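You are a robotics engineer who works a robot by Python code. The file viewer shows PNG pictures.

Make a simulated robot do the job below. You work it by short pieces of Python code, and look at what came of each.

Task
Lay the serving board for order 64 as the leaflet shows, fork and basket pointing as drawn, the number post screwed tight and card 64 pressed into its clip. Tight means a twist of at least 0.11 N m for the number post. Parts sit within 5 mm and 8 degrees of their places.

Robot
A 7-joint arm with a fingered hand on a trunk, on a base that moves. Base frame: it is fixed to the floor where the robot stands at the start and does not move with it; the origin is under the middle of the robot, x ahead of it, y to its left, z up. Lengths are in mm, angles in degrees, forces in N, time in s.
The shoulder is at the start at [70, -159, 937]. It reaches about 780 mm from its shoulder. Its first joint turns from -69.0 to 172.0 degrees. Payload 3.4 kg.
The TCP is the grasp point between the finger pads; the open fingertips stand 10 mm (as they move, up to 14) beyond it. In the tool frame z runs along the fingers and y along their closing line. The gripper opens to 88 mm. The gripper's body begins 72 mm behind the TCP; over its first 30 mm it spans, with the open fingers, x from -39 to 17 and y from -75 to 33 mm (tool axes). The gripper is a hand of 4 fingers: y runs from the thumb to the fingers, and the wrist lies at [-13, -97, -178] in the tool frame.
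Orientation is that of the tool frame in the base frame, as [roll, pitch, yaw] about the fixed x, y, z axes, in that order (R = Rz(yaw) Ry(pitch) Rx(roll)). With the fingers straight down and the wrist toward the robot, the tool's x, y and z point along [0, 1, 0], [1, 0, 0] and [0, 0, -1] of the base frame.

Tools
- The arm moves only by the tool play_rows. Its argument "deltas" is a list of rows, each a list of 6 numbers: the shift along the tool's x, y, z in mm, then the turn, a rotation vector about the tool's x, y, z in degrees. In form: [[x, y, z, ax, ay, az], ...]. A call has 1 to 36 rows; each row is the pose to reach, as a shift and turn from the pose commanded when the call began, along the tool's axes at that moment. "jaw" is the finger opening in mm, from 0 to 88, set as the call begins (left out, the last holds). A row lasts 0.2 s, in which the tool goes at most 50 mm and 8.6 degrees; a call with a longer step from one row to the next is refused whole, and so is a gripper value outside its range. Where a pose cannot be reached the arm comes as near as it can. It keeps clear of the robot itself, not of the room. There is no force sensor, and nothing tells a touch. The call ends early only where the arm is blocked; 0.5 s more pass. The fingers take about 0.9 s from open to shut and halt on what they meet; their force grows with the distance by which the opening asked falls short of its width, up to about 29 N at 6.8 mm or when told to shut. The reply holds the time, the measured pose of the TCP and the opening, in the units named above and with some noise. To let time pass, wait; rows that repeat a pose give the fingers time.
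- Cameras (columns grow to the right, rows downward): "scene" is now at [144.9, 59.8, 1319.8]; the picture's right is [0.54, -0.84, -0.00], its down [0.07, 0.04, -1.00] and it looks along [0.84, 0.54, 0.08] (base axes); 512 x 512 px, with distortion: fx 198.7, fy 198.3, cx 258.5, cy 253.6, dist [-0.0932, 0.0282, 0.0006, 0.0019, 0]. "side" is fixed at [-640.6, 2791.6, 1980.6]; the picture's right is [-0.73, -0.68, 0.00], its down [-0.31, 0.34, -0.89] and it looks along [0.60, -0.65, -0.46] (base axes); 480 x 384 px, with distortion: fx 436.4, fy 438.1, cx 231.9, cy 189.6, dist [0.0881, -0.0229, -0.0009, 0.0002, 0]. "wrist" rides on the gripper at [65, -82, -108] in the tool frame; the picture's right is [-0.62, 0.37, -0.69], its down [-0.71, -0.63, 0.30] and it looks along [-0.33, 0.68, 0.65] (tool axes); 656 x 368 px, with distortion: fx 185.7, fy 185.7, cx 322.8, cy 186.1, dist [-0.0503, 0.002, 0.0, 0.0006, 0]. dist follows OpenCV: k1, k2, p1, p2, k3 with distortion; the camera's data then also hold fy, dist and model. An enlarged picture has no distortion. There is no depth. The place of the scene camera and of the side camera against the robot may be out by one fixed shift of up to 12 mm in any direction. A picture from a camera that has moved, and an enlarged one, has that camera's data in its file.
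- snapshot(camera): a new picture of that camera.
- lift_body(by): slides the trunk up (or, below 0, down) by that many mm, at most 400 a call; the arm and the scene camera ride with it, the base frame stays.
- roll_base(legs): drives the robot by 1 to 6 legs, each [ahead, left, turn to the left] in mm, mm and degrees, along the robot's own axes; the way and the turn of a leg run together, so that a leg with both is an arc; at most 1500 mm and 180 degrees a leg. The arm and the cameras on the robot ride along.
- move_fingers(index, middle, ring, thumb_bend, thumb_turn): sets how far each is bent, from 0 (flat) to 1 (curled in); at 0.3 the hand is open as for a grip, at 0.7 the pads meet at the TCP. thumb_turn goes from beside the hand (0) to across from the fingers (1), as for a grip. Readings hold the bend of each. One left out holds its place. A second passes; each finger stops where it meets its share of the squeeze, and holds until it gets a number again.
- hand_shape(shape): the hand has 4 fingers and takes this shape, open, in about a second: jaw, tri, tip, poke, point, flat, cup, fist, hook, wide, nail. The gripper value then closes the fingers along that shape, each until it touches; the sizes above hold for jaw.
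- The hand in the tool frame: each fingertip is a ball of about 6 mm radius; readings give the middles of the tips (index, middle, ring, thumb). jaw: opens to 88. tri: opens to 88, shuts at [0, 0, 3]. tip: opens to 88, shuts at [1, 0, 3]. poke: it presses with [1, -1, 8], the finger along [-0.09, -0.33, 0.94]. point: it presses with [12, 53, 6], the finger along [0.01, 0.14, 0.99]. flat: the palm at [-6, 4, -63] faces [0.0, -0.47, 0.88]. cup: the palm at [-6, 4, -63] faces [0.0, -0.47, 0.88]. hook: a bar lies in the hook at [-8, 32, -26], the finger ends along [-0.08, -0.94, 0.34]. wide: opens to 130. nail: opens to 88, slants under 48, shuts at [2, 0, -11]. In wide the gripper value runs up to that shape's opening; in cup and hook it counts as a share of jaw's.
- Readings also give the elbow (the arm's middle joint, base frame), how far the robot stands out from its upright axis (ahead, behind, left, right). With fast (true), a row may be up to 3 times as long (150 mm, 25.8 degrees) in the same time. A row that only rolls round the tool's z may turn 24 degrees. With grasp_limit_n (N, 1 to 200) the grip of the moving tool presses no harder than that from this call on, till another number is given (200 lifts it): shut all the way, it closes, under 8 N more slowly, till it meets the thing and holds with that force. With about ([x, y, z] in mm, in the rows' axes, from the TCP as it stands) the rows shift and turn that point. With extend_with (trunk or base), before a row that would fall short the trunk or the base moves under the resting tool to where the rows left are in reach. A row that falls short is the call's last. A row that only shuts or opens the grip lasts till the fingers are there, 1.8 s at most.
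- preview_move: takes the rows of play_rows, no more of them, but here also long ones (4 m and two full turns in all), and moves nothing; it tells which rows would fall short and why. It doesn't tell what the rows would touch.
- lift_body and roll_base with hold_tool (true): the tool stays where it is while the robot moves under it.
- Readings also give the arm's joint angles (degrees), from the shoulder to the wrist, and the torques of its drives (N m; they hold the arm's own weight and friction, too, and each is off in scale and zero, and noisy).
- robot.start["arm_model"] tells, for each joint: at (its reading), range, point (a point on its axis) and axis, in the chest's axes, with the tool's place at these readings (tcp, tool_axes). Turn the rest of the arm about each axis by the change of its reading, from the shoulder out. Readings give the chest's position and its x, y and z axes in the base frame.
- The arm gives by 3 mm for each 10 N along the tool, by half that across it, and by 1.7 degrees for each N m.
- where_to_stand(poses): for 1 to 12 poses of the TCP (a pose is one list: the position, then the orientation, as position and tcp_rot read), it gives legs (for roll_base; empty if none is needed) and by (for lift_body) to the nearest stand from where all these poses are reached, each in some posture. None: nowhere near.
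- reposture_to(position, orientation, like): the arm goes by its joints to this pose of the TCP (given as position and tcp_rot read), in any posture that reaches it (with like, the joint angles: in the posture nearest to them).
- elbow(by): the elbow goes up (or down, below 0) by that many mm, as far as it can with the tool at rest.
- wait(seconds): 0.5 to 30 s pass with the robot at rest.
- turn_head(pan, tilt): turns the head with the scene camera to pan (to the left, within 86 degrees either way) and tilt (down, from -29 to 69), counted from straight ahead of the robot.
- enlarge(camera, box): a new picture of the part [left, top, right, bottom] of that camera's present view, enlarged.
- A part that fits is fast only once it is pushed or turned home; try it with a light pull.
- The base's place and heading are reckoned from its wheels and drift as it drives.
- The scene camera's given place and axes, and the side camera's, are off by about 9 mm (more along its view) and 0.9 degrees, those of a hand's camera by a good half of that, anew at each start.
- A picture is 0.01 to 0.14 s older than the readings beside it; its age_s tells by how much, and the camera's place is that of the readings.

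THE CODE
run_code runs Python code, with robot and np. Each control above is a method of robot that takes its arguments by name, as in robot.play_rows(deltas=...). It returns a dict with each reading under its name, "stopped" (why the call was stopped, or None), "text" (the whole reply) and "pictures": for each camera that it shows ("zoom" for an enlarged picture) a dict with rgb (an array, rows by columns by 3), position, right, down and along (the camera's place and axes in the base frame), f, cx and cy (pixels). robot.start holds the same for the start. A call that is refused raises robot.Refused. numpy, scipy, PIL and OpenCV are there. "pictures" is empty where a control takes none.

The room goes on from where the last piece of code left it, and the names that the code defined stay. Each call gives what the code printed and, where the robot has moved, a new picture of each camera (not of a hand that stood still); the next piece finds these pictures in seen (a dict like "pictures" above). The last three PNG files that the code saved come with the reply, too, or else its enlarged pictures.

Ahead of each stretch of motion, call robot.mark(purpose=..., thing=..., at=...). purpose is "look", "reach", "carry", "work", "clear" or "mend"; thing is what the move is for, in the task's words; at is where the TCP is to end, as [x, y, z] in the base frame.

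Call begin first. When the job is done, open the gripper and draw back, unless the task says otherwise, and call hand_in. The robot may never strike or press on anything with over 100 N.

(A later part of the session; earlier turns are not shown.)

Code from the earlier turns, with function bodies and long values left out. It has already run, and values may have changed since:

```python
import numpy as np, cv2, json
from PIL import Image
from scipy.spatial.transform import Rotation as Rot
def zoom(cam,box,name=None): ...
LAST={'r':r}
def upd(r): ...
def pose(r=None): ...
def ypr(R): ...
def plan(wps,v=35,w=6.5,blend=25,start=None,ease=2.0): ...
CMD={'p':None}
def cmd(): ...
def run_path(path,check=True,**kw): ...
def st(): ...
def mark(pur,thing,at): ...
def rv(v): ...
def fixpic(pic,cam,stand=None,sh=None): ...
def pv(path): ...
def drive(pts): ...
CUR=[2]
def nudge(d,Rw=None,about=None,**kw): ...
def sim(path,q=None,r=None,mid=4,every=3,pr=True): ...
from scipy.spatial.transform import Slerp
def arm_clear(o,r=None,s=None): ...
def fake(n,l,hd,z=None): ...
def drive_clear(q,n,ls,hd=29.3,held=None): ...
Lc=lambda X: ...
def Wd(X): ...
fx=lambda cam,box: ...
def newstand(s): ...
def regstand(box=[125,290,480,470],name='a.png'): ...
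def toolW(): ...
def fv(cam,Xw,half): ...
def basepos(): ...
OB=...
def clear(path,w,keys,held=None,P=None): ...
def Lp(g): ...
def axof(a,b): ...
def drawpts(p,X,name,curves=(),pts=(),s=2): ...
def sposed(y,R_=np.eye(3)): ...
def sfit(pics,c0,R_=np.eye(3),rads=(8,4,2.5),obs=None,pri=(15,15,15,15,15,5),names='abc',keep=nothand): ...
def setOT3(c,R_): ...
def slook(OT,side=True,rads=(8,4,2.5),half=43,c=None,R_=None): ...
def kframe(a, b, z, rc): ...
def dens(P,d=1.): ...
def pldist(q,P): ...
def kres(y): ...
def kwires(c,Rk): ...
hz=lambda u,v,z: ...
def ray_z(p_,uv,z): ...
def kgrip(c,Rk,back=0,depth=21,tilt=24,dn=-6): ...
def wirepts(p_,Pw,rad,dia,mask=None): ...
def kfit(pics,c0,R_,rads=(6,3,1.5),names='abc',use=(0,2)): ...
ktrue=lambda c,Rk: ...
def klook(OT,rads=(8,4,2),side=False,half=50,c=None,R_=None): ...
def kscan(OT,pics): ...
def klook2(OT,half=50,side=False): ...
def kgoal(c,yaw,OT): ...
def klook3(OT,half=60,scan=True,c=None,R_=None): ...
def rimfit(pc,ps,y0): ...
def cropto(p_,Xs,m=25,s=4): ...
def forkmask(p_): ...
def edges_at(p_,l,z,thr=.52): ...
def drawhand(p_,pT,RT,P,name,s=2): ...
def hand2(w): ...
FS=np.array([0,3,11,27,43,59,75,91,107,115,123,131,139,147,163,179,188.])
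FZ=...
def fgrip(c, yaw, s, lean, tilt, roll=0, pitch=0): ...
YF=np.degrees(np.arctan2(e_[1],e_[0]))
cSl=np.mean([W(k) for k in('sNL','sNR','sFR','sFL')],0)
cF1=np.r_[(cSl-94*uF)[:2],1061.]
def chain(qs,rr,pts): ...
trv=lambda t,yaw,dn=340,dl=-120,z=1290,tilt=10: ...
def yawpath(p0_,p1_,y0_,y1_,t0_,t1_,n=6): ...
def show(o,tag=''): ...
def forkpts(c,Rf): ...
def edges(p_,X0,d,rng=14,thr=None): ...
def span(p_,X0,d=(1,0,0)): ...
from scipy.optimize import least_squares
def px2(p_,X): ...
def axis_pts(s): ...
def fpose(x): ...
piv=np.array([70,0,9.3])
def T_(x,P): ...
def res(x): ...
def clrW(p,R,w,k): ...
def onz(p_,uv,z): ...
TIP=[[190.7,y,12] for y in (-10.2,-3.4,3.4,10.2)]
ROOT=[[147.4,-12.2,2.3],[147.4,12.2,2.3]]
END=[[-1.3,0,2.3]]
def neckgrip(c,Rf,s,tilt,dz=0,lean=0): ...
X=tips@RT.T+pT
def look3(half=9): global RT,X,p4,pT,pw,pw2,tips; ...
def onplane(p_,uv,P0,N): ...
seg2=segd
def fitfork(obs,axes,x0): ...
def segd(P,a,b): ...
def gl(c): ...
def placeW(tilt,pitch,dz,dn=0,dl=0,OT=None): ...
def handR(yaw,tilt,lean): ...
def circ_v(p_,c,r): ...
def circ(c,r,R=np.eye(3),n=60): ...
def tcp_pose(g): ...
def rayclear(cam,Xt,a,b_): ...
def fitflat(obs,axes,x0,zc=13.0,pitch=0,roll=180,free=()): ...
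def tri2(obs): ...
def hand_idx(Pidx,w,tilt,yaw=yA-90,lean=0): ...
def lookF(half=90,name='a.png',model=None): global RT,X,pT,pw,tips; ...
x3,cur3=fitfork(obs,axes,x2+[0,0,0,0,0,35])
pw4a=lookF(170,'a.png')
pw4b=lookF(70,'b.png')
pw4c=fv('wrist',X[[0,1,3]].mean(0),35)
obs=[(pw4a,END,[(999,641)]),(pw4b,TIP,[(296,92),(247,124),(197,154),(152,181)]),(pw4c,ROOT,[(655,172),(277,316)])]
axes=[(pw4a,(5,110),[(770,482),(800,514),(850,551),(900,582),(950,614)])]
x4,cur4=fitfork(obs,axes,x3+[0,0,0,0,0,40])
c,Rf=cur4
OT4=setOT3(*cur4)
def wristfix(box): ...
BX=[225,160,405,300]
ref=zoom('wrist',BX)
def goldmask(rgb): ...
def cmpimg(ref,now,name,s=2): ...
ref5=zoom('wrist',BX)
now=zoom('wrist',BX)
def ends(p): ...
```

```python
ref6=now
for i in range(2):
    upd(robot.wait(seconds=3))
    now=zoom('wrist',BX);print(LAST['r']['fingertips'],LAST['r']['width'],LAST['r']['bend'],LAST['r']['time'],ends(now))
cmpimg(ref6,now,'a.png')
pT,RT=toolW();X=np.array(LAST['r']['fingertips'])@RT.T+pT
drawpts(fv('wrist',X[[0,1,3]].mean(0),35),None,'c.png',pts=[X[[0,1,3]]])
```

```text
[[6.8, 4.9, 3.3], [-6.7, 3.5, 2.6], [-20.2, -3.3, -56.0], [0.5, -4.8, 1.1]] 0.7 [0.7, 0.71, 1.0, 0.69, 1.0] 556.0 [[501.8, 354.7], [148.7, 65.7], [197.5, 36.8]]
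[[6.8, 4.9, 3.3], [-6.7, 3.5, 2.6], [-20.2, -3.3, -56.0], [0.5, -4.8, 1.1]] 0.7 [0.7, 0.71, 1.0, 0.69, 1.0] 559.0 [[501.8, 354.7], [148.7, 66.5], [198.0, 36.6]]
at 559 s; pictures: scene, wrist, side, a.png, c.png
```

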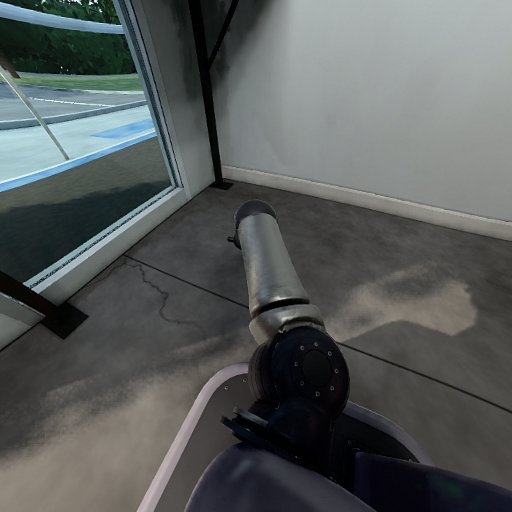

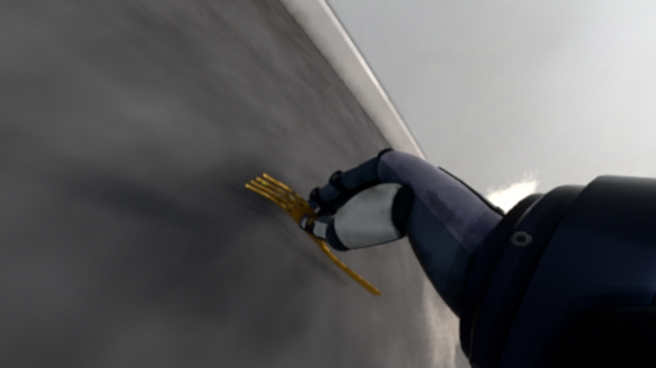

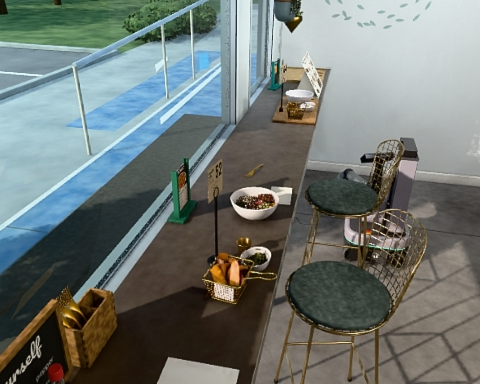

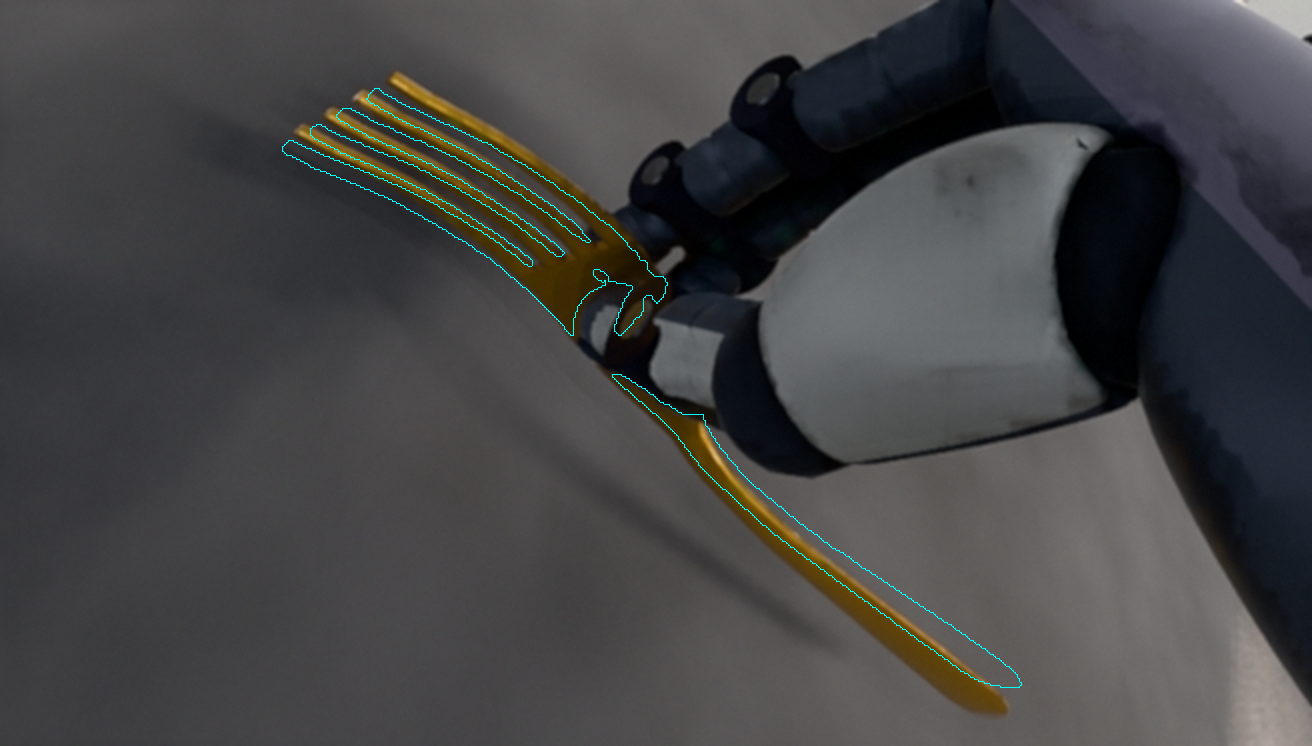

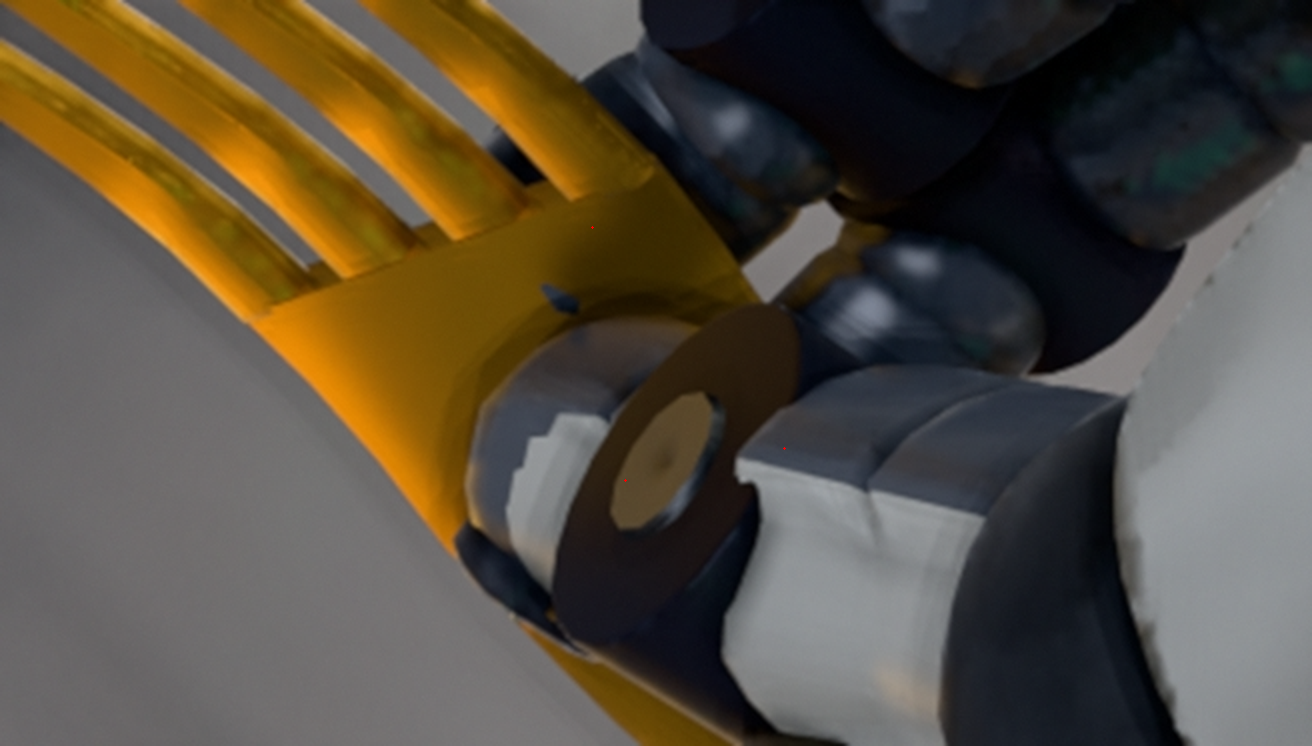

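```python
pw5=fixpic(zoom('wrist',BX),'wrist',CUR[0]);drawpts(pw5,None,'a.png')
pw5c=fv('wrist',X[[0,1,3]].mean(0),35)
ROOTF=[[147.4,-12.2,3.3],[147.4,12.2,3.3]]
def fit_held(obs,axes,x0,wt=4.0,pr=True):
    pT,RT=toolW();tp=np.array(LAST['r']['fingertips'])[[0,1,3]]@RT.T+pT
    def res(x):
        r=[]
        for p_,P,uv in obs: r+=list((px2(p_,T_(x,P))-np.array(uv,float)).ravel()*(600/p_['f']))
        for p_,sr,qs in axes:
            A=px2(p_,T_(x,axis_pts(np.linspace(*sr,60))));r+=[seg2(A,np.array(q,float))*(600/p_['f'])*.5 for q in qs]
        c_,R_=fpose(x);L=(tp-c_)@R_+piv;h=L[:,2]-np.interp(L[:,0],FS,FZ)
        r+=list(wt*(h-np.array([-4.6,-4.2,5.0])))
        return np.array(r)
    s_=least_squares(res,x0);x=s_.x;c_,R_=fpose(x)
    if pr: print(x,np.round(s_.fun),'tips in fork',((tp-c_)@R_+piv).round(1).tolist())
    return x,(c_-R_@piv,R_)
obs=[(pw5,END,[(1006,712)]),(pw5,TIP,[(390,78),(356,97),(325,115),(294,132)]),(pw5c,ROOTF,[(658,165),(252,324)])]
axes=[(pw5,(5,110),[(697,445),(740,505),(800,558),(860,606),(920,655)])]
x5,cur5=fit_held(obs,axes,x4+[0,0,35,0,-6,0])
print(T_(x5,ROOT),T_(x5,TIP),T_(x5,END))
OT5=setOT3(*cur5);print(OT5[0],Rot.from_matrix(OT5[1]@np.array([[1,0,0],[0,0,-1],[0,1,0]]).T).as_rotvec(degrees=True))
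drawpts(pw5,None,'b.png',curves=[forkpts(*cur5)])
```

```text
[ 656.5 -854.6   46.   -13.7   -4.1  267.5] [-2. -0. -4. -5. -1. -4. -0. -4.  3. -4. -2. 17. -1. 12.  3.  6.  5.  4.
  4.  3.  2.  3.] tips in fork [[143.8, -3.2, -2.6], [130.4, -4.7, -0.4], [138.1, -4.7, 7.6]]
[[ 729.1 -878.9   64.1]
 [ 730.6 -880.4   39.7]] [[ 773.5 -879.9   64.8]
 [ 773.9 -880.3   58. ]
 [ 774.3 -880.7   51.2]
 [ 774.7 -881.1   44.4]] [[ 585.8 -844.6   41.1]]
[-136.3    8.1   17.7] [ 6.9  4.5 -2.7]
at 559 s; pictures: a.png, b.png
```

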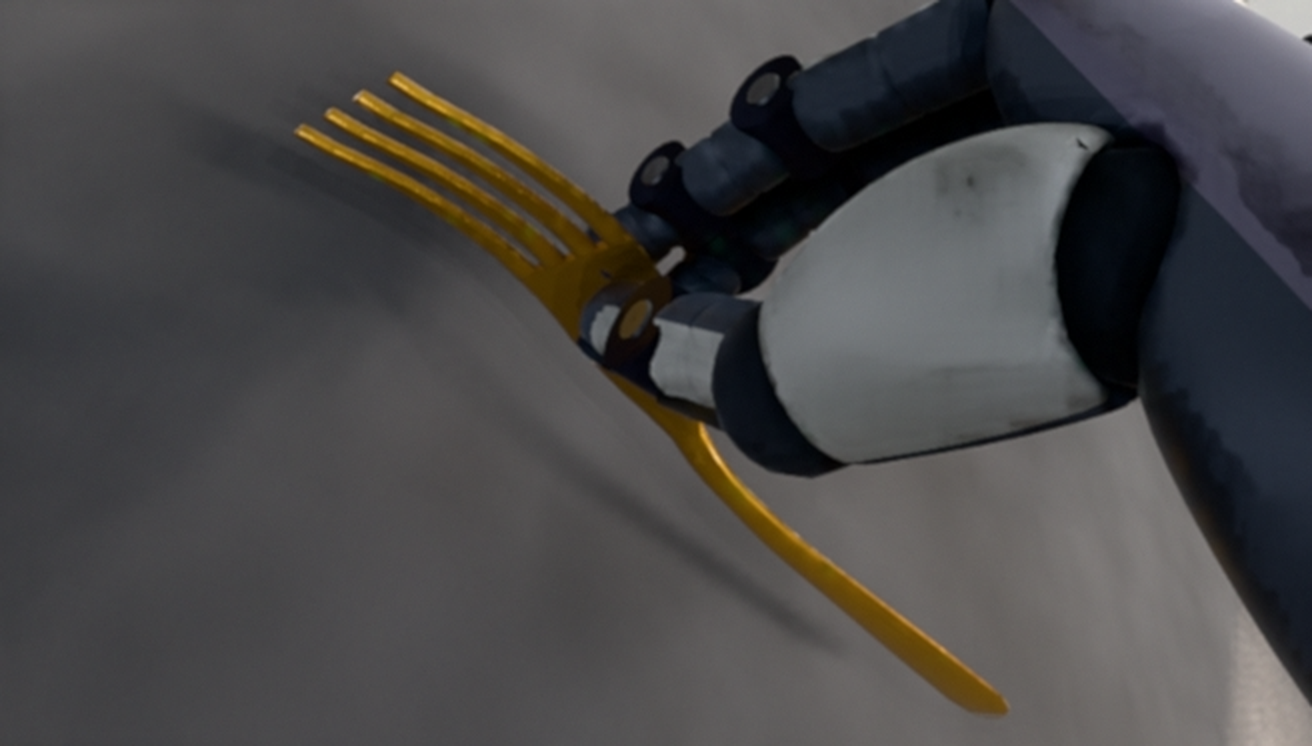

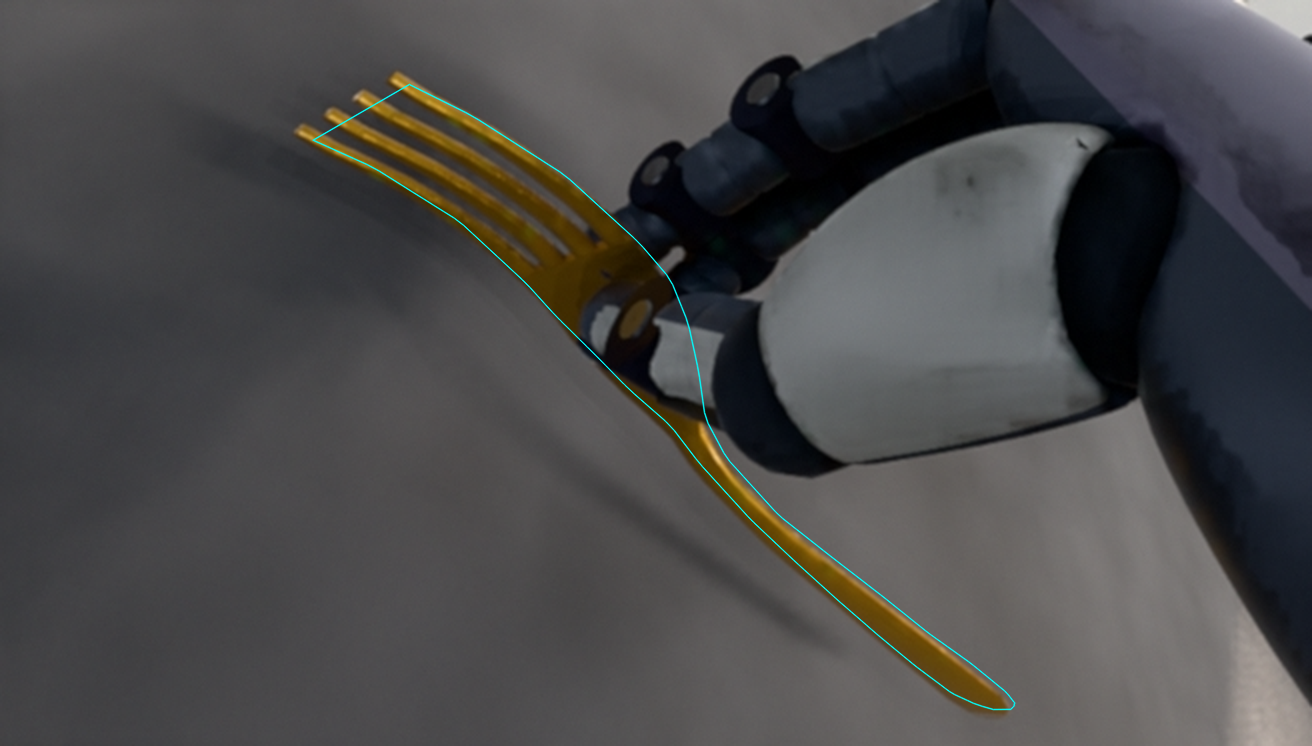

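```python
ref7=zoom('wrist',BX)
pN=pose()[0]
mark('carry','fork',pN+[0,0,800])
upd(robot.lift_body(by=400));CMD['p']=None;st()
now=zoom('wrist',BX);print(ends(ref7),ends(now),LAST['r']['width'])
e0,e1=np.array(ends(ref7)),np.array(ends(now))
if np.abs(e0-e1).max()<40:
    upd(robot.lift_body(by=400));CMD['p']=None;st()
    upd(robot.turn_head(pan=0,tilt=32))
now=zoom('wrist',BX);print(ends(now),LAST['r']['width'],LAST['r']['fingertips'])
cmpimg(ref7,now,'a.png')
```

```text
t 564.4 TCP [ 704.2 -843.1  457.5] ypr [-106.7   -9.3    0.1] w 0.6 q [109.6, 54.8, -12.6, 65.1, -88.4, -37.3, 126.2] elbow [ 607.  -564.5  838.1] base [ 376.9 -174.5] 29.2 trunk 406.0
[[501.6, 354.9], [148.7, 66.1], [198.0, 36.6]] [[502.5, 357.5], [148.7, 65.1], [197.5, 36.6]] 0.6
t 570.2 TCP [ 704.2 -843.9  857.4] ypr [-106.7   -9.3    0.1] w 0.6 q [110.1, 54.6, -13.1, 65.4, -88.2, -37.3, 126.1] elbow [ 608.2 -567.4 1238.9] base [ 376.9 -174.5] 29.2 trunk 6.0
[[608.0, 371.8], [144.6, 73.0], [194.3, 44.7]] 0.5 [[7.8, 3.4, 3.8], [-6.1, 2.5, 2.3], [-20.2, -3.3, -56.0], [0.4, -5.0, 0.5]]
at 572 s; pictures: scene, wrist, side, a.png
```

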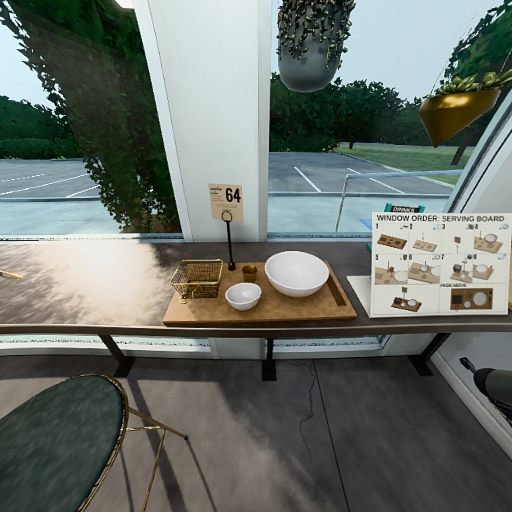

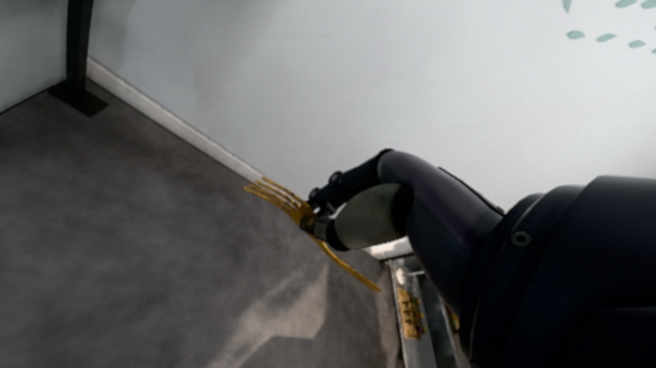

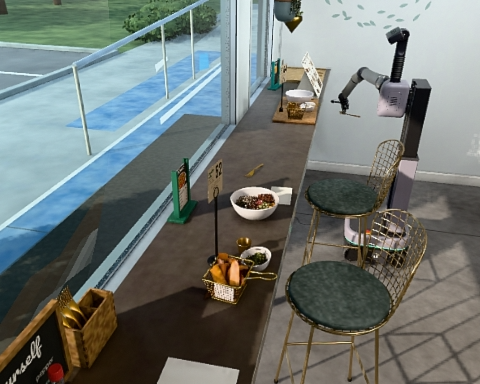

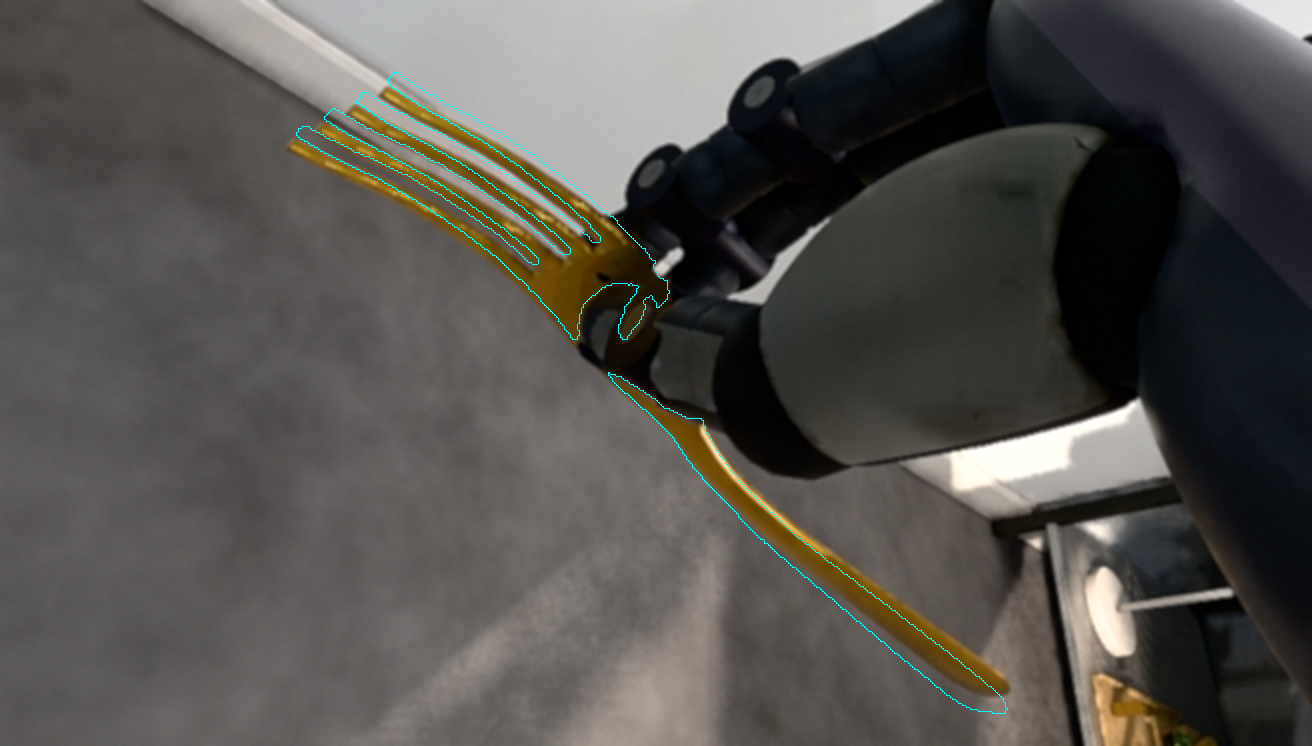

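```python
zoom('scene',[436,280,506,318],'a.png')
regstand([150,235,375,345],'b.png')
print(cSl,YF,cF1, {k:(OB[k].min(0).round(),OB[k].max(0).round()) for k in OB})
def place_pose(OT,roll,pitch,P140,yaw=YF):
    # fork rolled by -roll (face toward +l), pitched, centre-line point s=140 at P140 (world)
    Rf=rv([0,0,yaw])@rv([0,pitch,0])@rv([-roll,0,0]);c=np.array(P140)-Rf@[140,0,1.6]
    R=Rf@OT[1].T;return (c-R@OT[0],R),(c,Rf)
gT,fT=place_pose(OT5,53,-3,[1093.5,-452,1078])
print(gT[0],ypr(gT[1]),T_(np.r_[fT[0]+fT[1]@piv,YF,-3,-53],ROOT+END))
print(LAST['r']['chest position'],LAST['r']['head pan, tilt'])
```

```text
board moved [-0.04, -0.0, -0.0, 0.0] med 0.25 222
board moved [-0.02, -0.01, -0.01, 0.0] med 0.25 222
SC [31.31, -21.18, -0.13] STUD [1122.4  -76.4 1080. ]
[1048.3 -453.1 1069. ] 1.4452649391539942 [ 954.3 -455.4 1061. ] {'small': (array([ 919., -215., 1061.]), array([1019., -115., 1112.])), 'cup': (array([1050., -205., 1069.]), array([1102., -153., 1112.])), 'bask': (array([ 881.,  -95., 1062.]), array([1090.,   45., 1158.])), 'c46': (array([ 1303., -1347.,  1061.]), array([ 1303., -1240.,  1174.])), 'big': (array([ 947., -424., 1067.]), array([1144., -226., 1141.])), 'card': (array([1124., -165., 1069.]), array([1154.,  -59., 1376.])), 'leaf': (array([ 915., -950., 1055.]), array([1066., -527., 1314.]))}
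[1090.7 -454.8 1083.8] [-89.6  30.1  -2.5] [[1100.5 -458.6 1088.5]
 [1101.2 -443.9 1069.1]
 [ 952.4 -455.  1071. ]]
[417.8, 28.2, 1210.7] [-0.1, 31.9]
at 572 s; pictures: a.png, b.png
```

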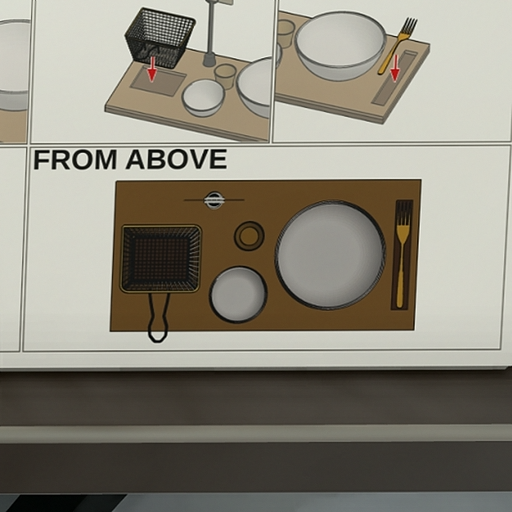

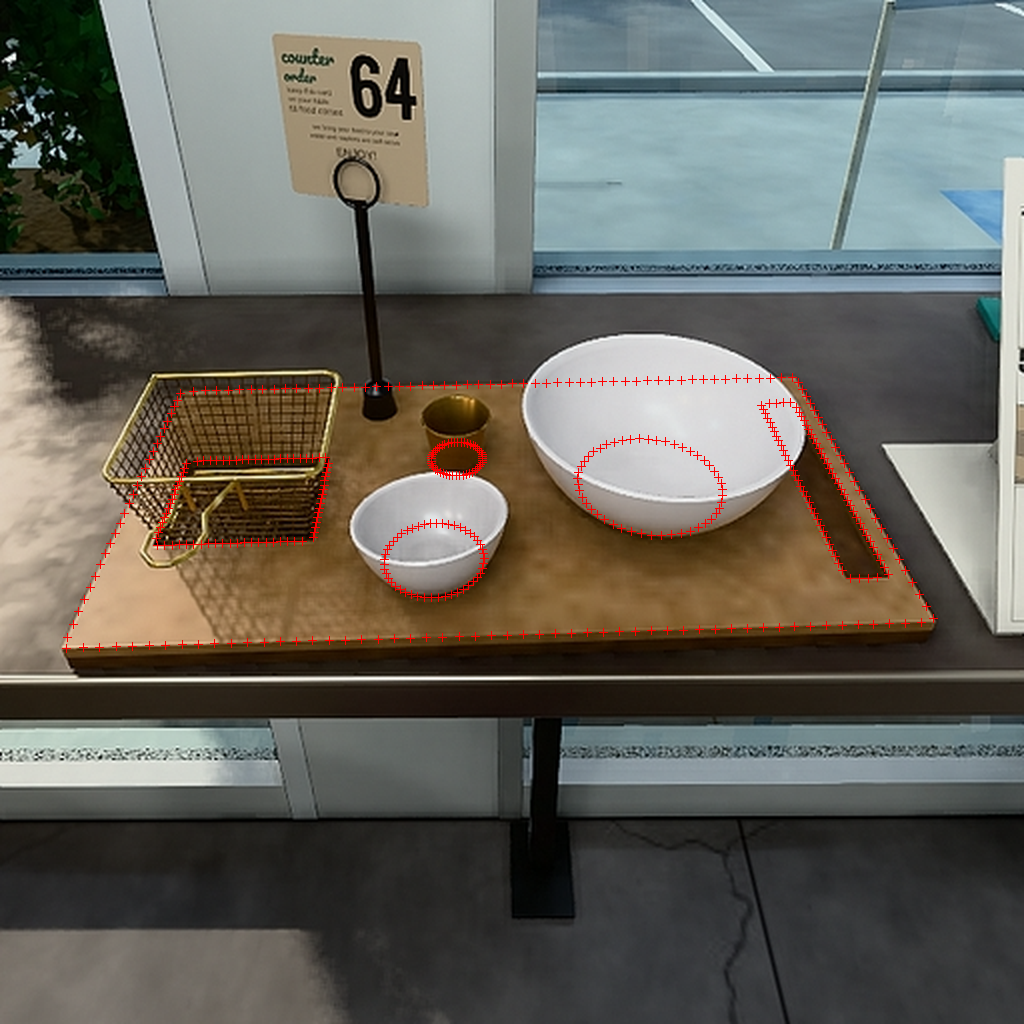

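```python
bw=Wd(np.r_[basepos(),0])[:2];print(bw)
held=forkpts(*OT5)
def evalstand(nb,lb,P1a,show_=False):
    d=np.array([nb-bw[0],lb-bw[1],0])
    g1=(np.array(P1a)-d,gT[1])
    p0,R0_=pose()
    mid=(np.array([p0[0]+10,(p0[1]*.45+Lc(g1[0])[1]*.55),1090]),Slerp([0,1],Rot.from_matrix([R0_,Lp(g1)[1]]))(0.55).as_matrix())
    path1=plan([mid,Lp(g1)],v=40,w=6,blend=80,start=pose())
    o1=sim(path1,pr=False)
    bl=basepos()+d[:2];rr=fake(bl[0],bl[1],29.2)
    gA=(gT[0]+[0,0,45],gT[1])
    path2=plan([Lp(gA),Lp(gT)],v=30,w=6,blend=25,start=Lp((np.array(P1a),gT[1])))
    o2=sim(path2,q=o1[-1][0],r=rr,pr=False)
    show(o1,'p1');show(o2,'p2');print(' leaf',min(arm_clear(o1)),min(arm_clear(o2,rr)),'el',Wd(o1[-1][2]).round(),Wd(o2[-1][2]).round(),'wr',Wd(o2[-1][3]).round())
    return path1,path2
for nb,lb in [(500,-210),(520,-210),(520,-260),(520,-320),(560,-260)]:
    print(nb,lb);evalstand(nb,lb,[940,-450,1150])
```

```text
[ 394.1 -208.2]
500 -210
p1 n 16 end [164.   2. -14. 104.  -6. -61.  77.] err 0 margin [  4.  25. 111.  28.  74.  54.  45.]
p2 n 9 end [129.   6. -10.  59.  -3. -70.  79.] err 0 margin [  7.  25. 133.  42. 159.  41.  93.]
 leaf 125 23 el [ 570. -385. 1472.] [ 808. -402. 1363.] wr [1086. -460. 1287.]
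520 -210
p1 n 16 end [167.  -2. -17. 109.  -2. -59.  73.] err 0 margin [  3.  21. 110.  28.  74.  56.  45.]
p2 n 9 end [133.   4. -13.  68.  -0. -66.  77.] err 0 margin [  4.  21. 130.  37. 162.  44.  95.]
 leaf 125 23 el [ 557. -370. 1477.] [ 816. -393. 1381.] wr [1086. -460. 1287.]
520 -260
p1 n 17 end [167. -10. -13. 111.   6. -60.  74.] err 0 margin [  3.  13. 113.  24.  73.  55.  44.]
p2 n 9 end [134.  -2. -11.  71.   2. -66.  81.] err 0 margin [  4.  14. 134.  35. 159.  45.  91.]
 leaf 125 23 el [ 553. -328. 1475.] [ 814. -415. 1387.] wr [1086. -460. 1287.]
520 -320
p1 n 19 end [168. -19.  -9. 110.  15. -63.  76.] err [0, 0, 0, 0, 0, 0, 0, 0, 0, 0, 0, 0, 0, 0, 0, 0, 2, 3, 2] margin [  2.   4. 114.  20.  73.  52.  42.]
p2 n 9 end [135.  -6.  -5.  71.   1. -66.  88.] err 0 margin [  2.   6. 140.  34. 151.  44.  84.]
 leaf 125 22 el [ 549. -281. 1465.] [ 811. -450. 1388.] wr [1086. -460. 1287.]
560 -260
p1 n 17 end [167. -18. -20. 115.  16. -63.  62.] err [0, 0, 0, 0, 0, 0, 0, 0, 0, 0, 0, 0, 0, 0, 10, 16, 18] margin [  3.   5. 113.  21.  73.  52.  44.]
p2 n 9 end [141.  -7. -15.  85.   9. -60.  76.] err [13, 0, 0, 0, 0, 0, 0, 0, 0] margin [  3.   5. 127.  29. 148.  50.  96.]
 leaf 125 23 el [ 552. -294. 1468.] [ 829. -392. 1412.] wr [1086. -460. 1287.]
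at 572 s; pictures: none, as the robot has not moved
```

```python
pw6=fixpic(zoom('wrist',BX),'wrist',CUR[0]);pT,RT=toolW()
def intool(p_,uv,xpl): return RT.T@(onplane(p_,uv,pT+RT@[xpl,0,0],RT[:,0])-pT)
for nm,uv,xp in [('DIP',(650,174),13.5),('PIP',(759,91),14),('thumbIP',(634,321),8.5)]:
    print(nm,intool(pw6,uv,xp),intool(pw6,uv,xp+2))
gT,fT=place_pose(OT5,58,-3,[1093.5,-452,1078]);print(gT[0],ypr(gT[1]))
p0,R0_=pose()
g1=Lp((np.array([900,-425,1190.]),gT[1]))
sl=Slerp([0,1],Rot.from_matrix([R0_,g1[1]]))
wps=[(Lc([745,-640,1110]),sl(0.55).as_matrix()),(Lc([800,-480,1180]),sl(0.9).as_matrix()),g1]
path1=plan(wps,v=36,w=5,blend=90,start=cmd(),ease=3)
o1=sim(path1,pr=False);show(o1);print(arm_clear(o1))
clear(path1,1,['leaf','big'],held=held,P=hand2(1))
print([Wd(p).round().tolist() for p,R in path1])
print(pv(path1))
```

```text
DIP [13.5 16.  -3.3] [15.5 12.  -7.7]
PIP [ 14.   26.6 -22.8] [ 16.   22.1 -26.4]
thumbIP [  8.5 -12.8 -12.7] [ 10.5 -15.4 -16.4]
[1090.7 -454.2 1084. ] [-89.8  25.1  -2.4]
 n 21 end [154.  -6. -15.  83.  -1. -73.  78.] err 0 margin [  3.  16. 112.  30.  74.  42.  45.]
[126, 124, 123, 127, 135, 147, 162, 176, 190, 202, 212, 218, 220, 221, 222, 219, 210, 196, 183, 176, 173]
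leaf [114, 104, 91, 81, 79, 86, 98, 111, 124, 121, 120, 120, 119, 118, 115, 116, 115, 114, 105, 96, 93]
big [403, 392, 373, 353, 336, 319, 298, 278, 262, 249, 237, 225, 212, 202, 177, 148, 117, 87, 63, 52, 49]
[[720.0, -874.0, 862.0], [722.0, -862.0, 876.0], [724.0, -841.0, 897.0], [726.0, -816.0, 923.0], [729.0, -792.0, 949.0], [732.0, -767.0, 975.0], [734.0, -743.0, 1001.0], [737.0, -718.0, 1027.0], [739.0, -693.0, 1053.0], [743.0, -668.0, 1078.0], [748.0, -642.0, 1100.0], [755.0, -613.0, 1119.0], [765.0, -583.0, 1134.0], [776.0, -552.0, 1148.0], [788.0, -522.0, 1161.0], [805.0, -494.0, 1172.0], [827.0, -471.0, 1180.0], [855.0, -451.0, 1185.0], [880.0, -436.0, 1188.0], [895.0, -428.0, 1189.0], [900.0, -425.0, 1190.0]]
every row is in reach
at 572 s; pictures: scene, wrist, side, 1803_zoom.png
```

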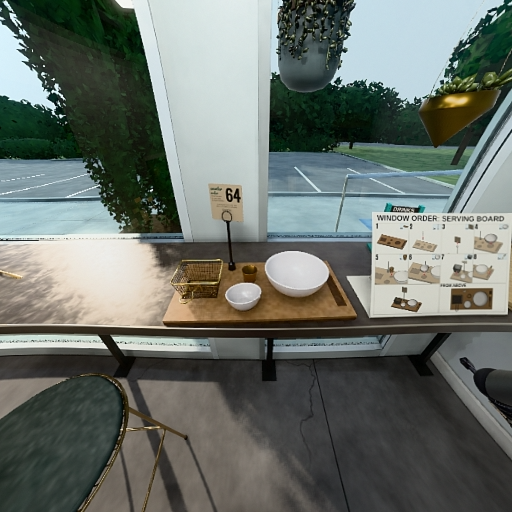

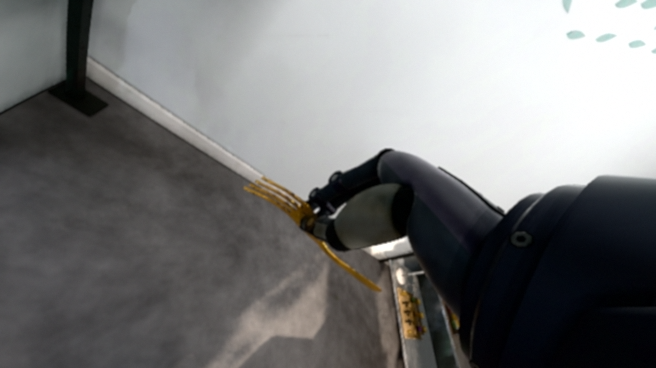

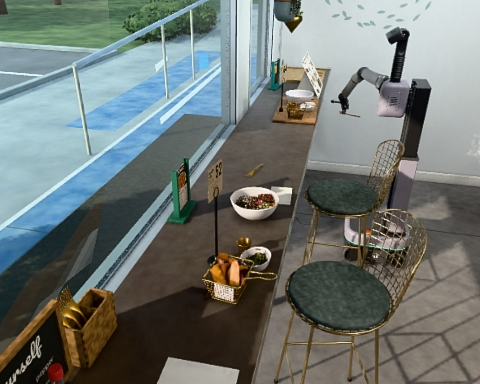

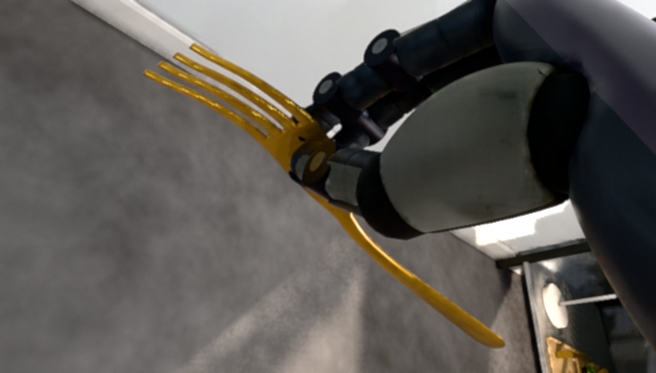

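```python
mark('carry','fork',g1[0])
ref8=zoom('wrist',BX)
run_path(path1);st()
now=zoom('wrist',BX);cmpimg(ref8,now,'a.png');print(LAST['r']['width'],LAST['r']['fingertips'])
```

```text
t 577.5 TCP [ 885.5 -389.  1191.7] ypr [-89.9  25.3  -2.5] w 0.2 q [154.2, -3.7, -12.2, 82.2, -3.5, -73.2, 80.4] elbow [ 595.3 -322.1 1453.3] base [ 376.9 -174.5] 29.2 trunk 6.0
0.2 [[8.5, 3.3, 3.3], [-7.4, 4.0, 3.8], [-20.2, -3.3, -56.0], [0.0, -4.8, 1.4]]
at 578 s; pictures: scene, wrist, side, a.png
```

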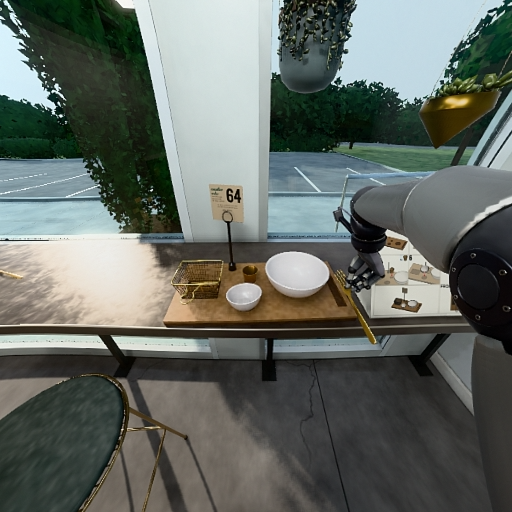

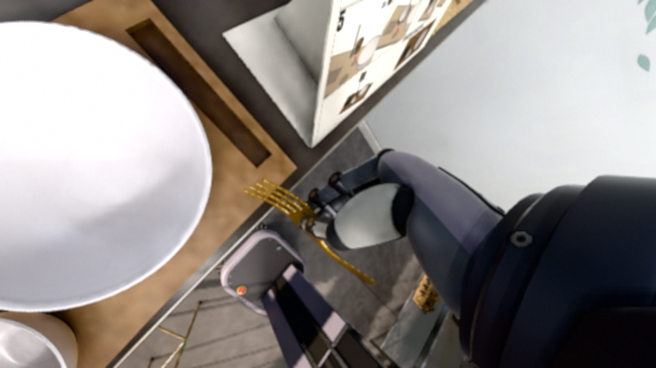

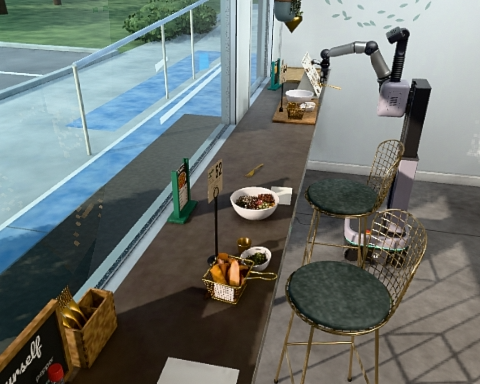

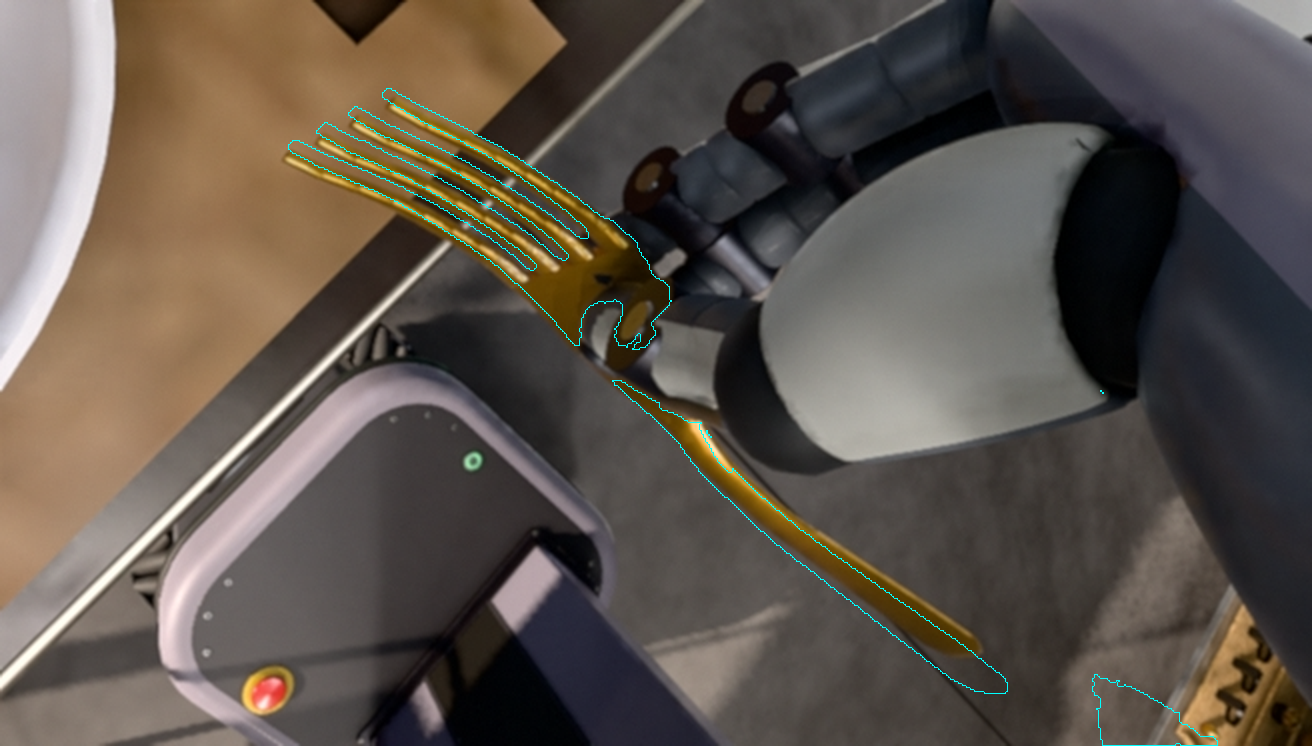

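```python
b=basepos()
print(drive_clear(LAST['r']['joint angles'],b[0]+110,[b[1]],29.2,held))
mark('carry','fork',pose()[0]+[110,0,0])
ref9=zoom('wrist',BX)
drive([(b[0]+110,b[1],LAST['r']['robot x, y, heading'][2])])
newstand(15)
now=zoom('wrist',BX);cmpimg(ref9,now,'a.png');print(LAST['r']['width'],LAST['r']['fingertips'])
```

```text
(array([108,  44]), array([ 708. , -320.4, 1452.5]), array([ 990.8, -375.2, 1395.6]))
t 579.4 TCP [ 994.1 -388.5 1192.3] ypr [-89.8  25.4  -2.4] w 0.2 q [154.3, -3.7, -12.3, 82.2, -3.5, -73.2, 80.3] elbow [ 705.6 -322.4 1454.3] base [ 488.1 -177.4] 29.3 trunk 5.0
[594.0, 244.0, 263.0, 279.0]
0.2 [[8.5, 3.3, 3.3], [-8.3, 2.5, 3.6], [-20.2, -3.3, -56.0], [0.0, -4.8, 1.4]]
at 579 s; pictures: scene, wrist, side, a.png
```

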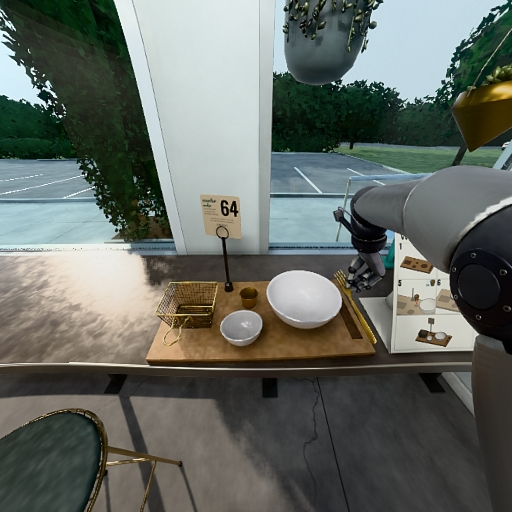

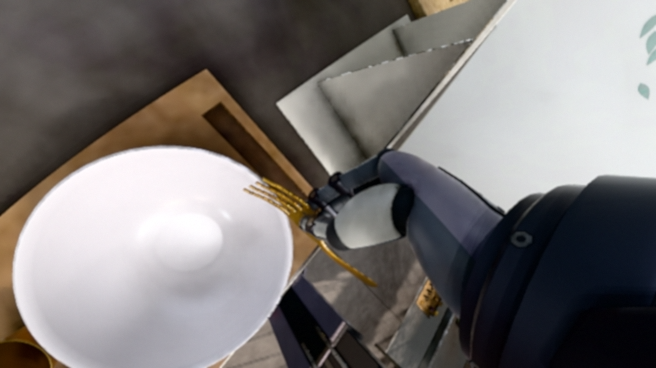

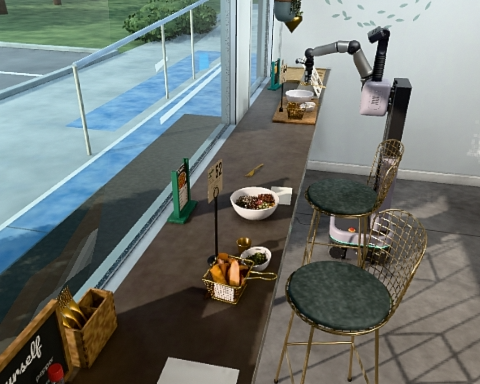

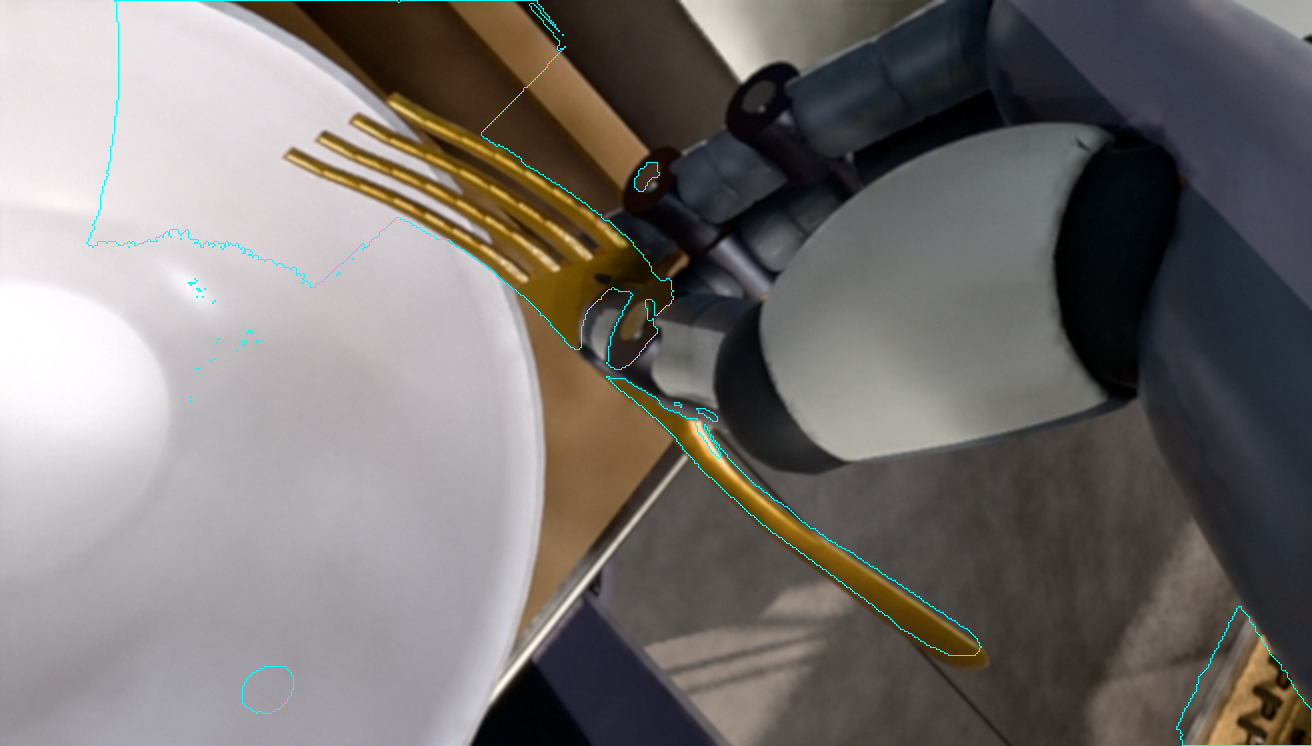

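```python
regstand([135,255,390,380],'a.png')
ps7=fx('scene',[315,262,405,352]);drawpts(ps7,None,'b.png')
pw7=fixpic(zoom('wrist',BX),'wrist',CUR[0]);drawpts(pw7,None,'c.png')
print(toolW()[0])
```

```text
board moved [0.64, 0.43, 0.03, 0.0] med 0.25 223
board moved [0.02, -0.0, 0.01, 0.0] med 0.25 223
SC [30.9, -21.81, -0.16] STUD [1123.   -75.9 1080. ]
[1009.9 -424.1 1192.3]
at 579 s; pictures: a.png, b.png, c.png
```

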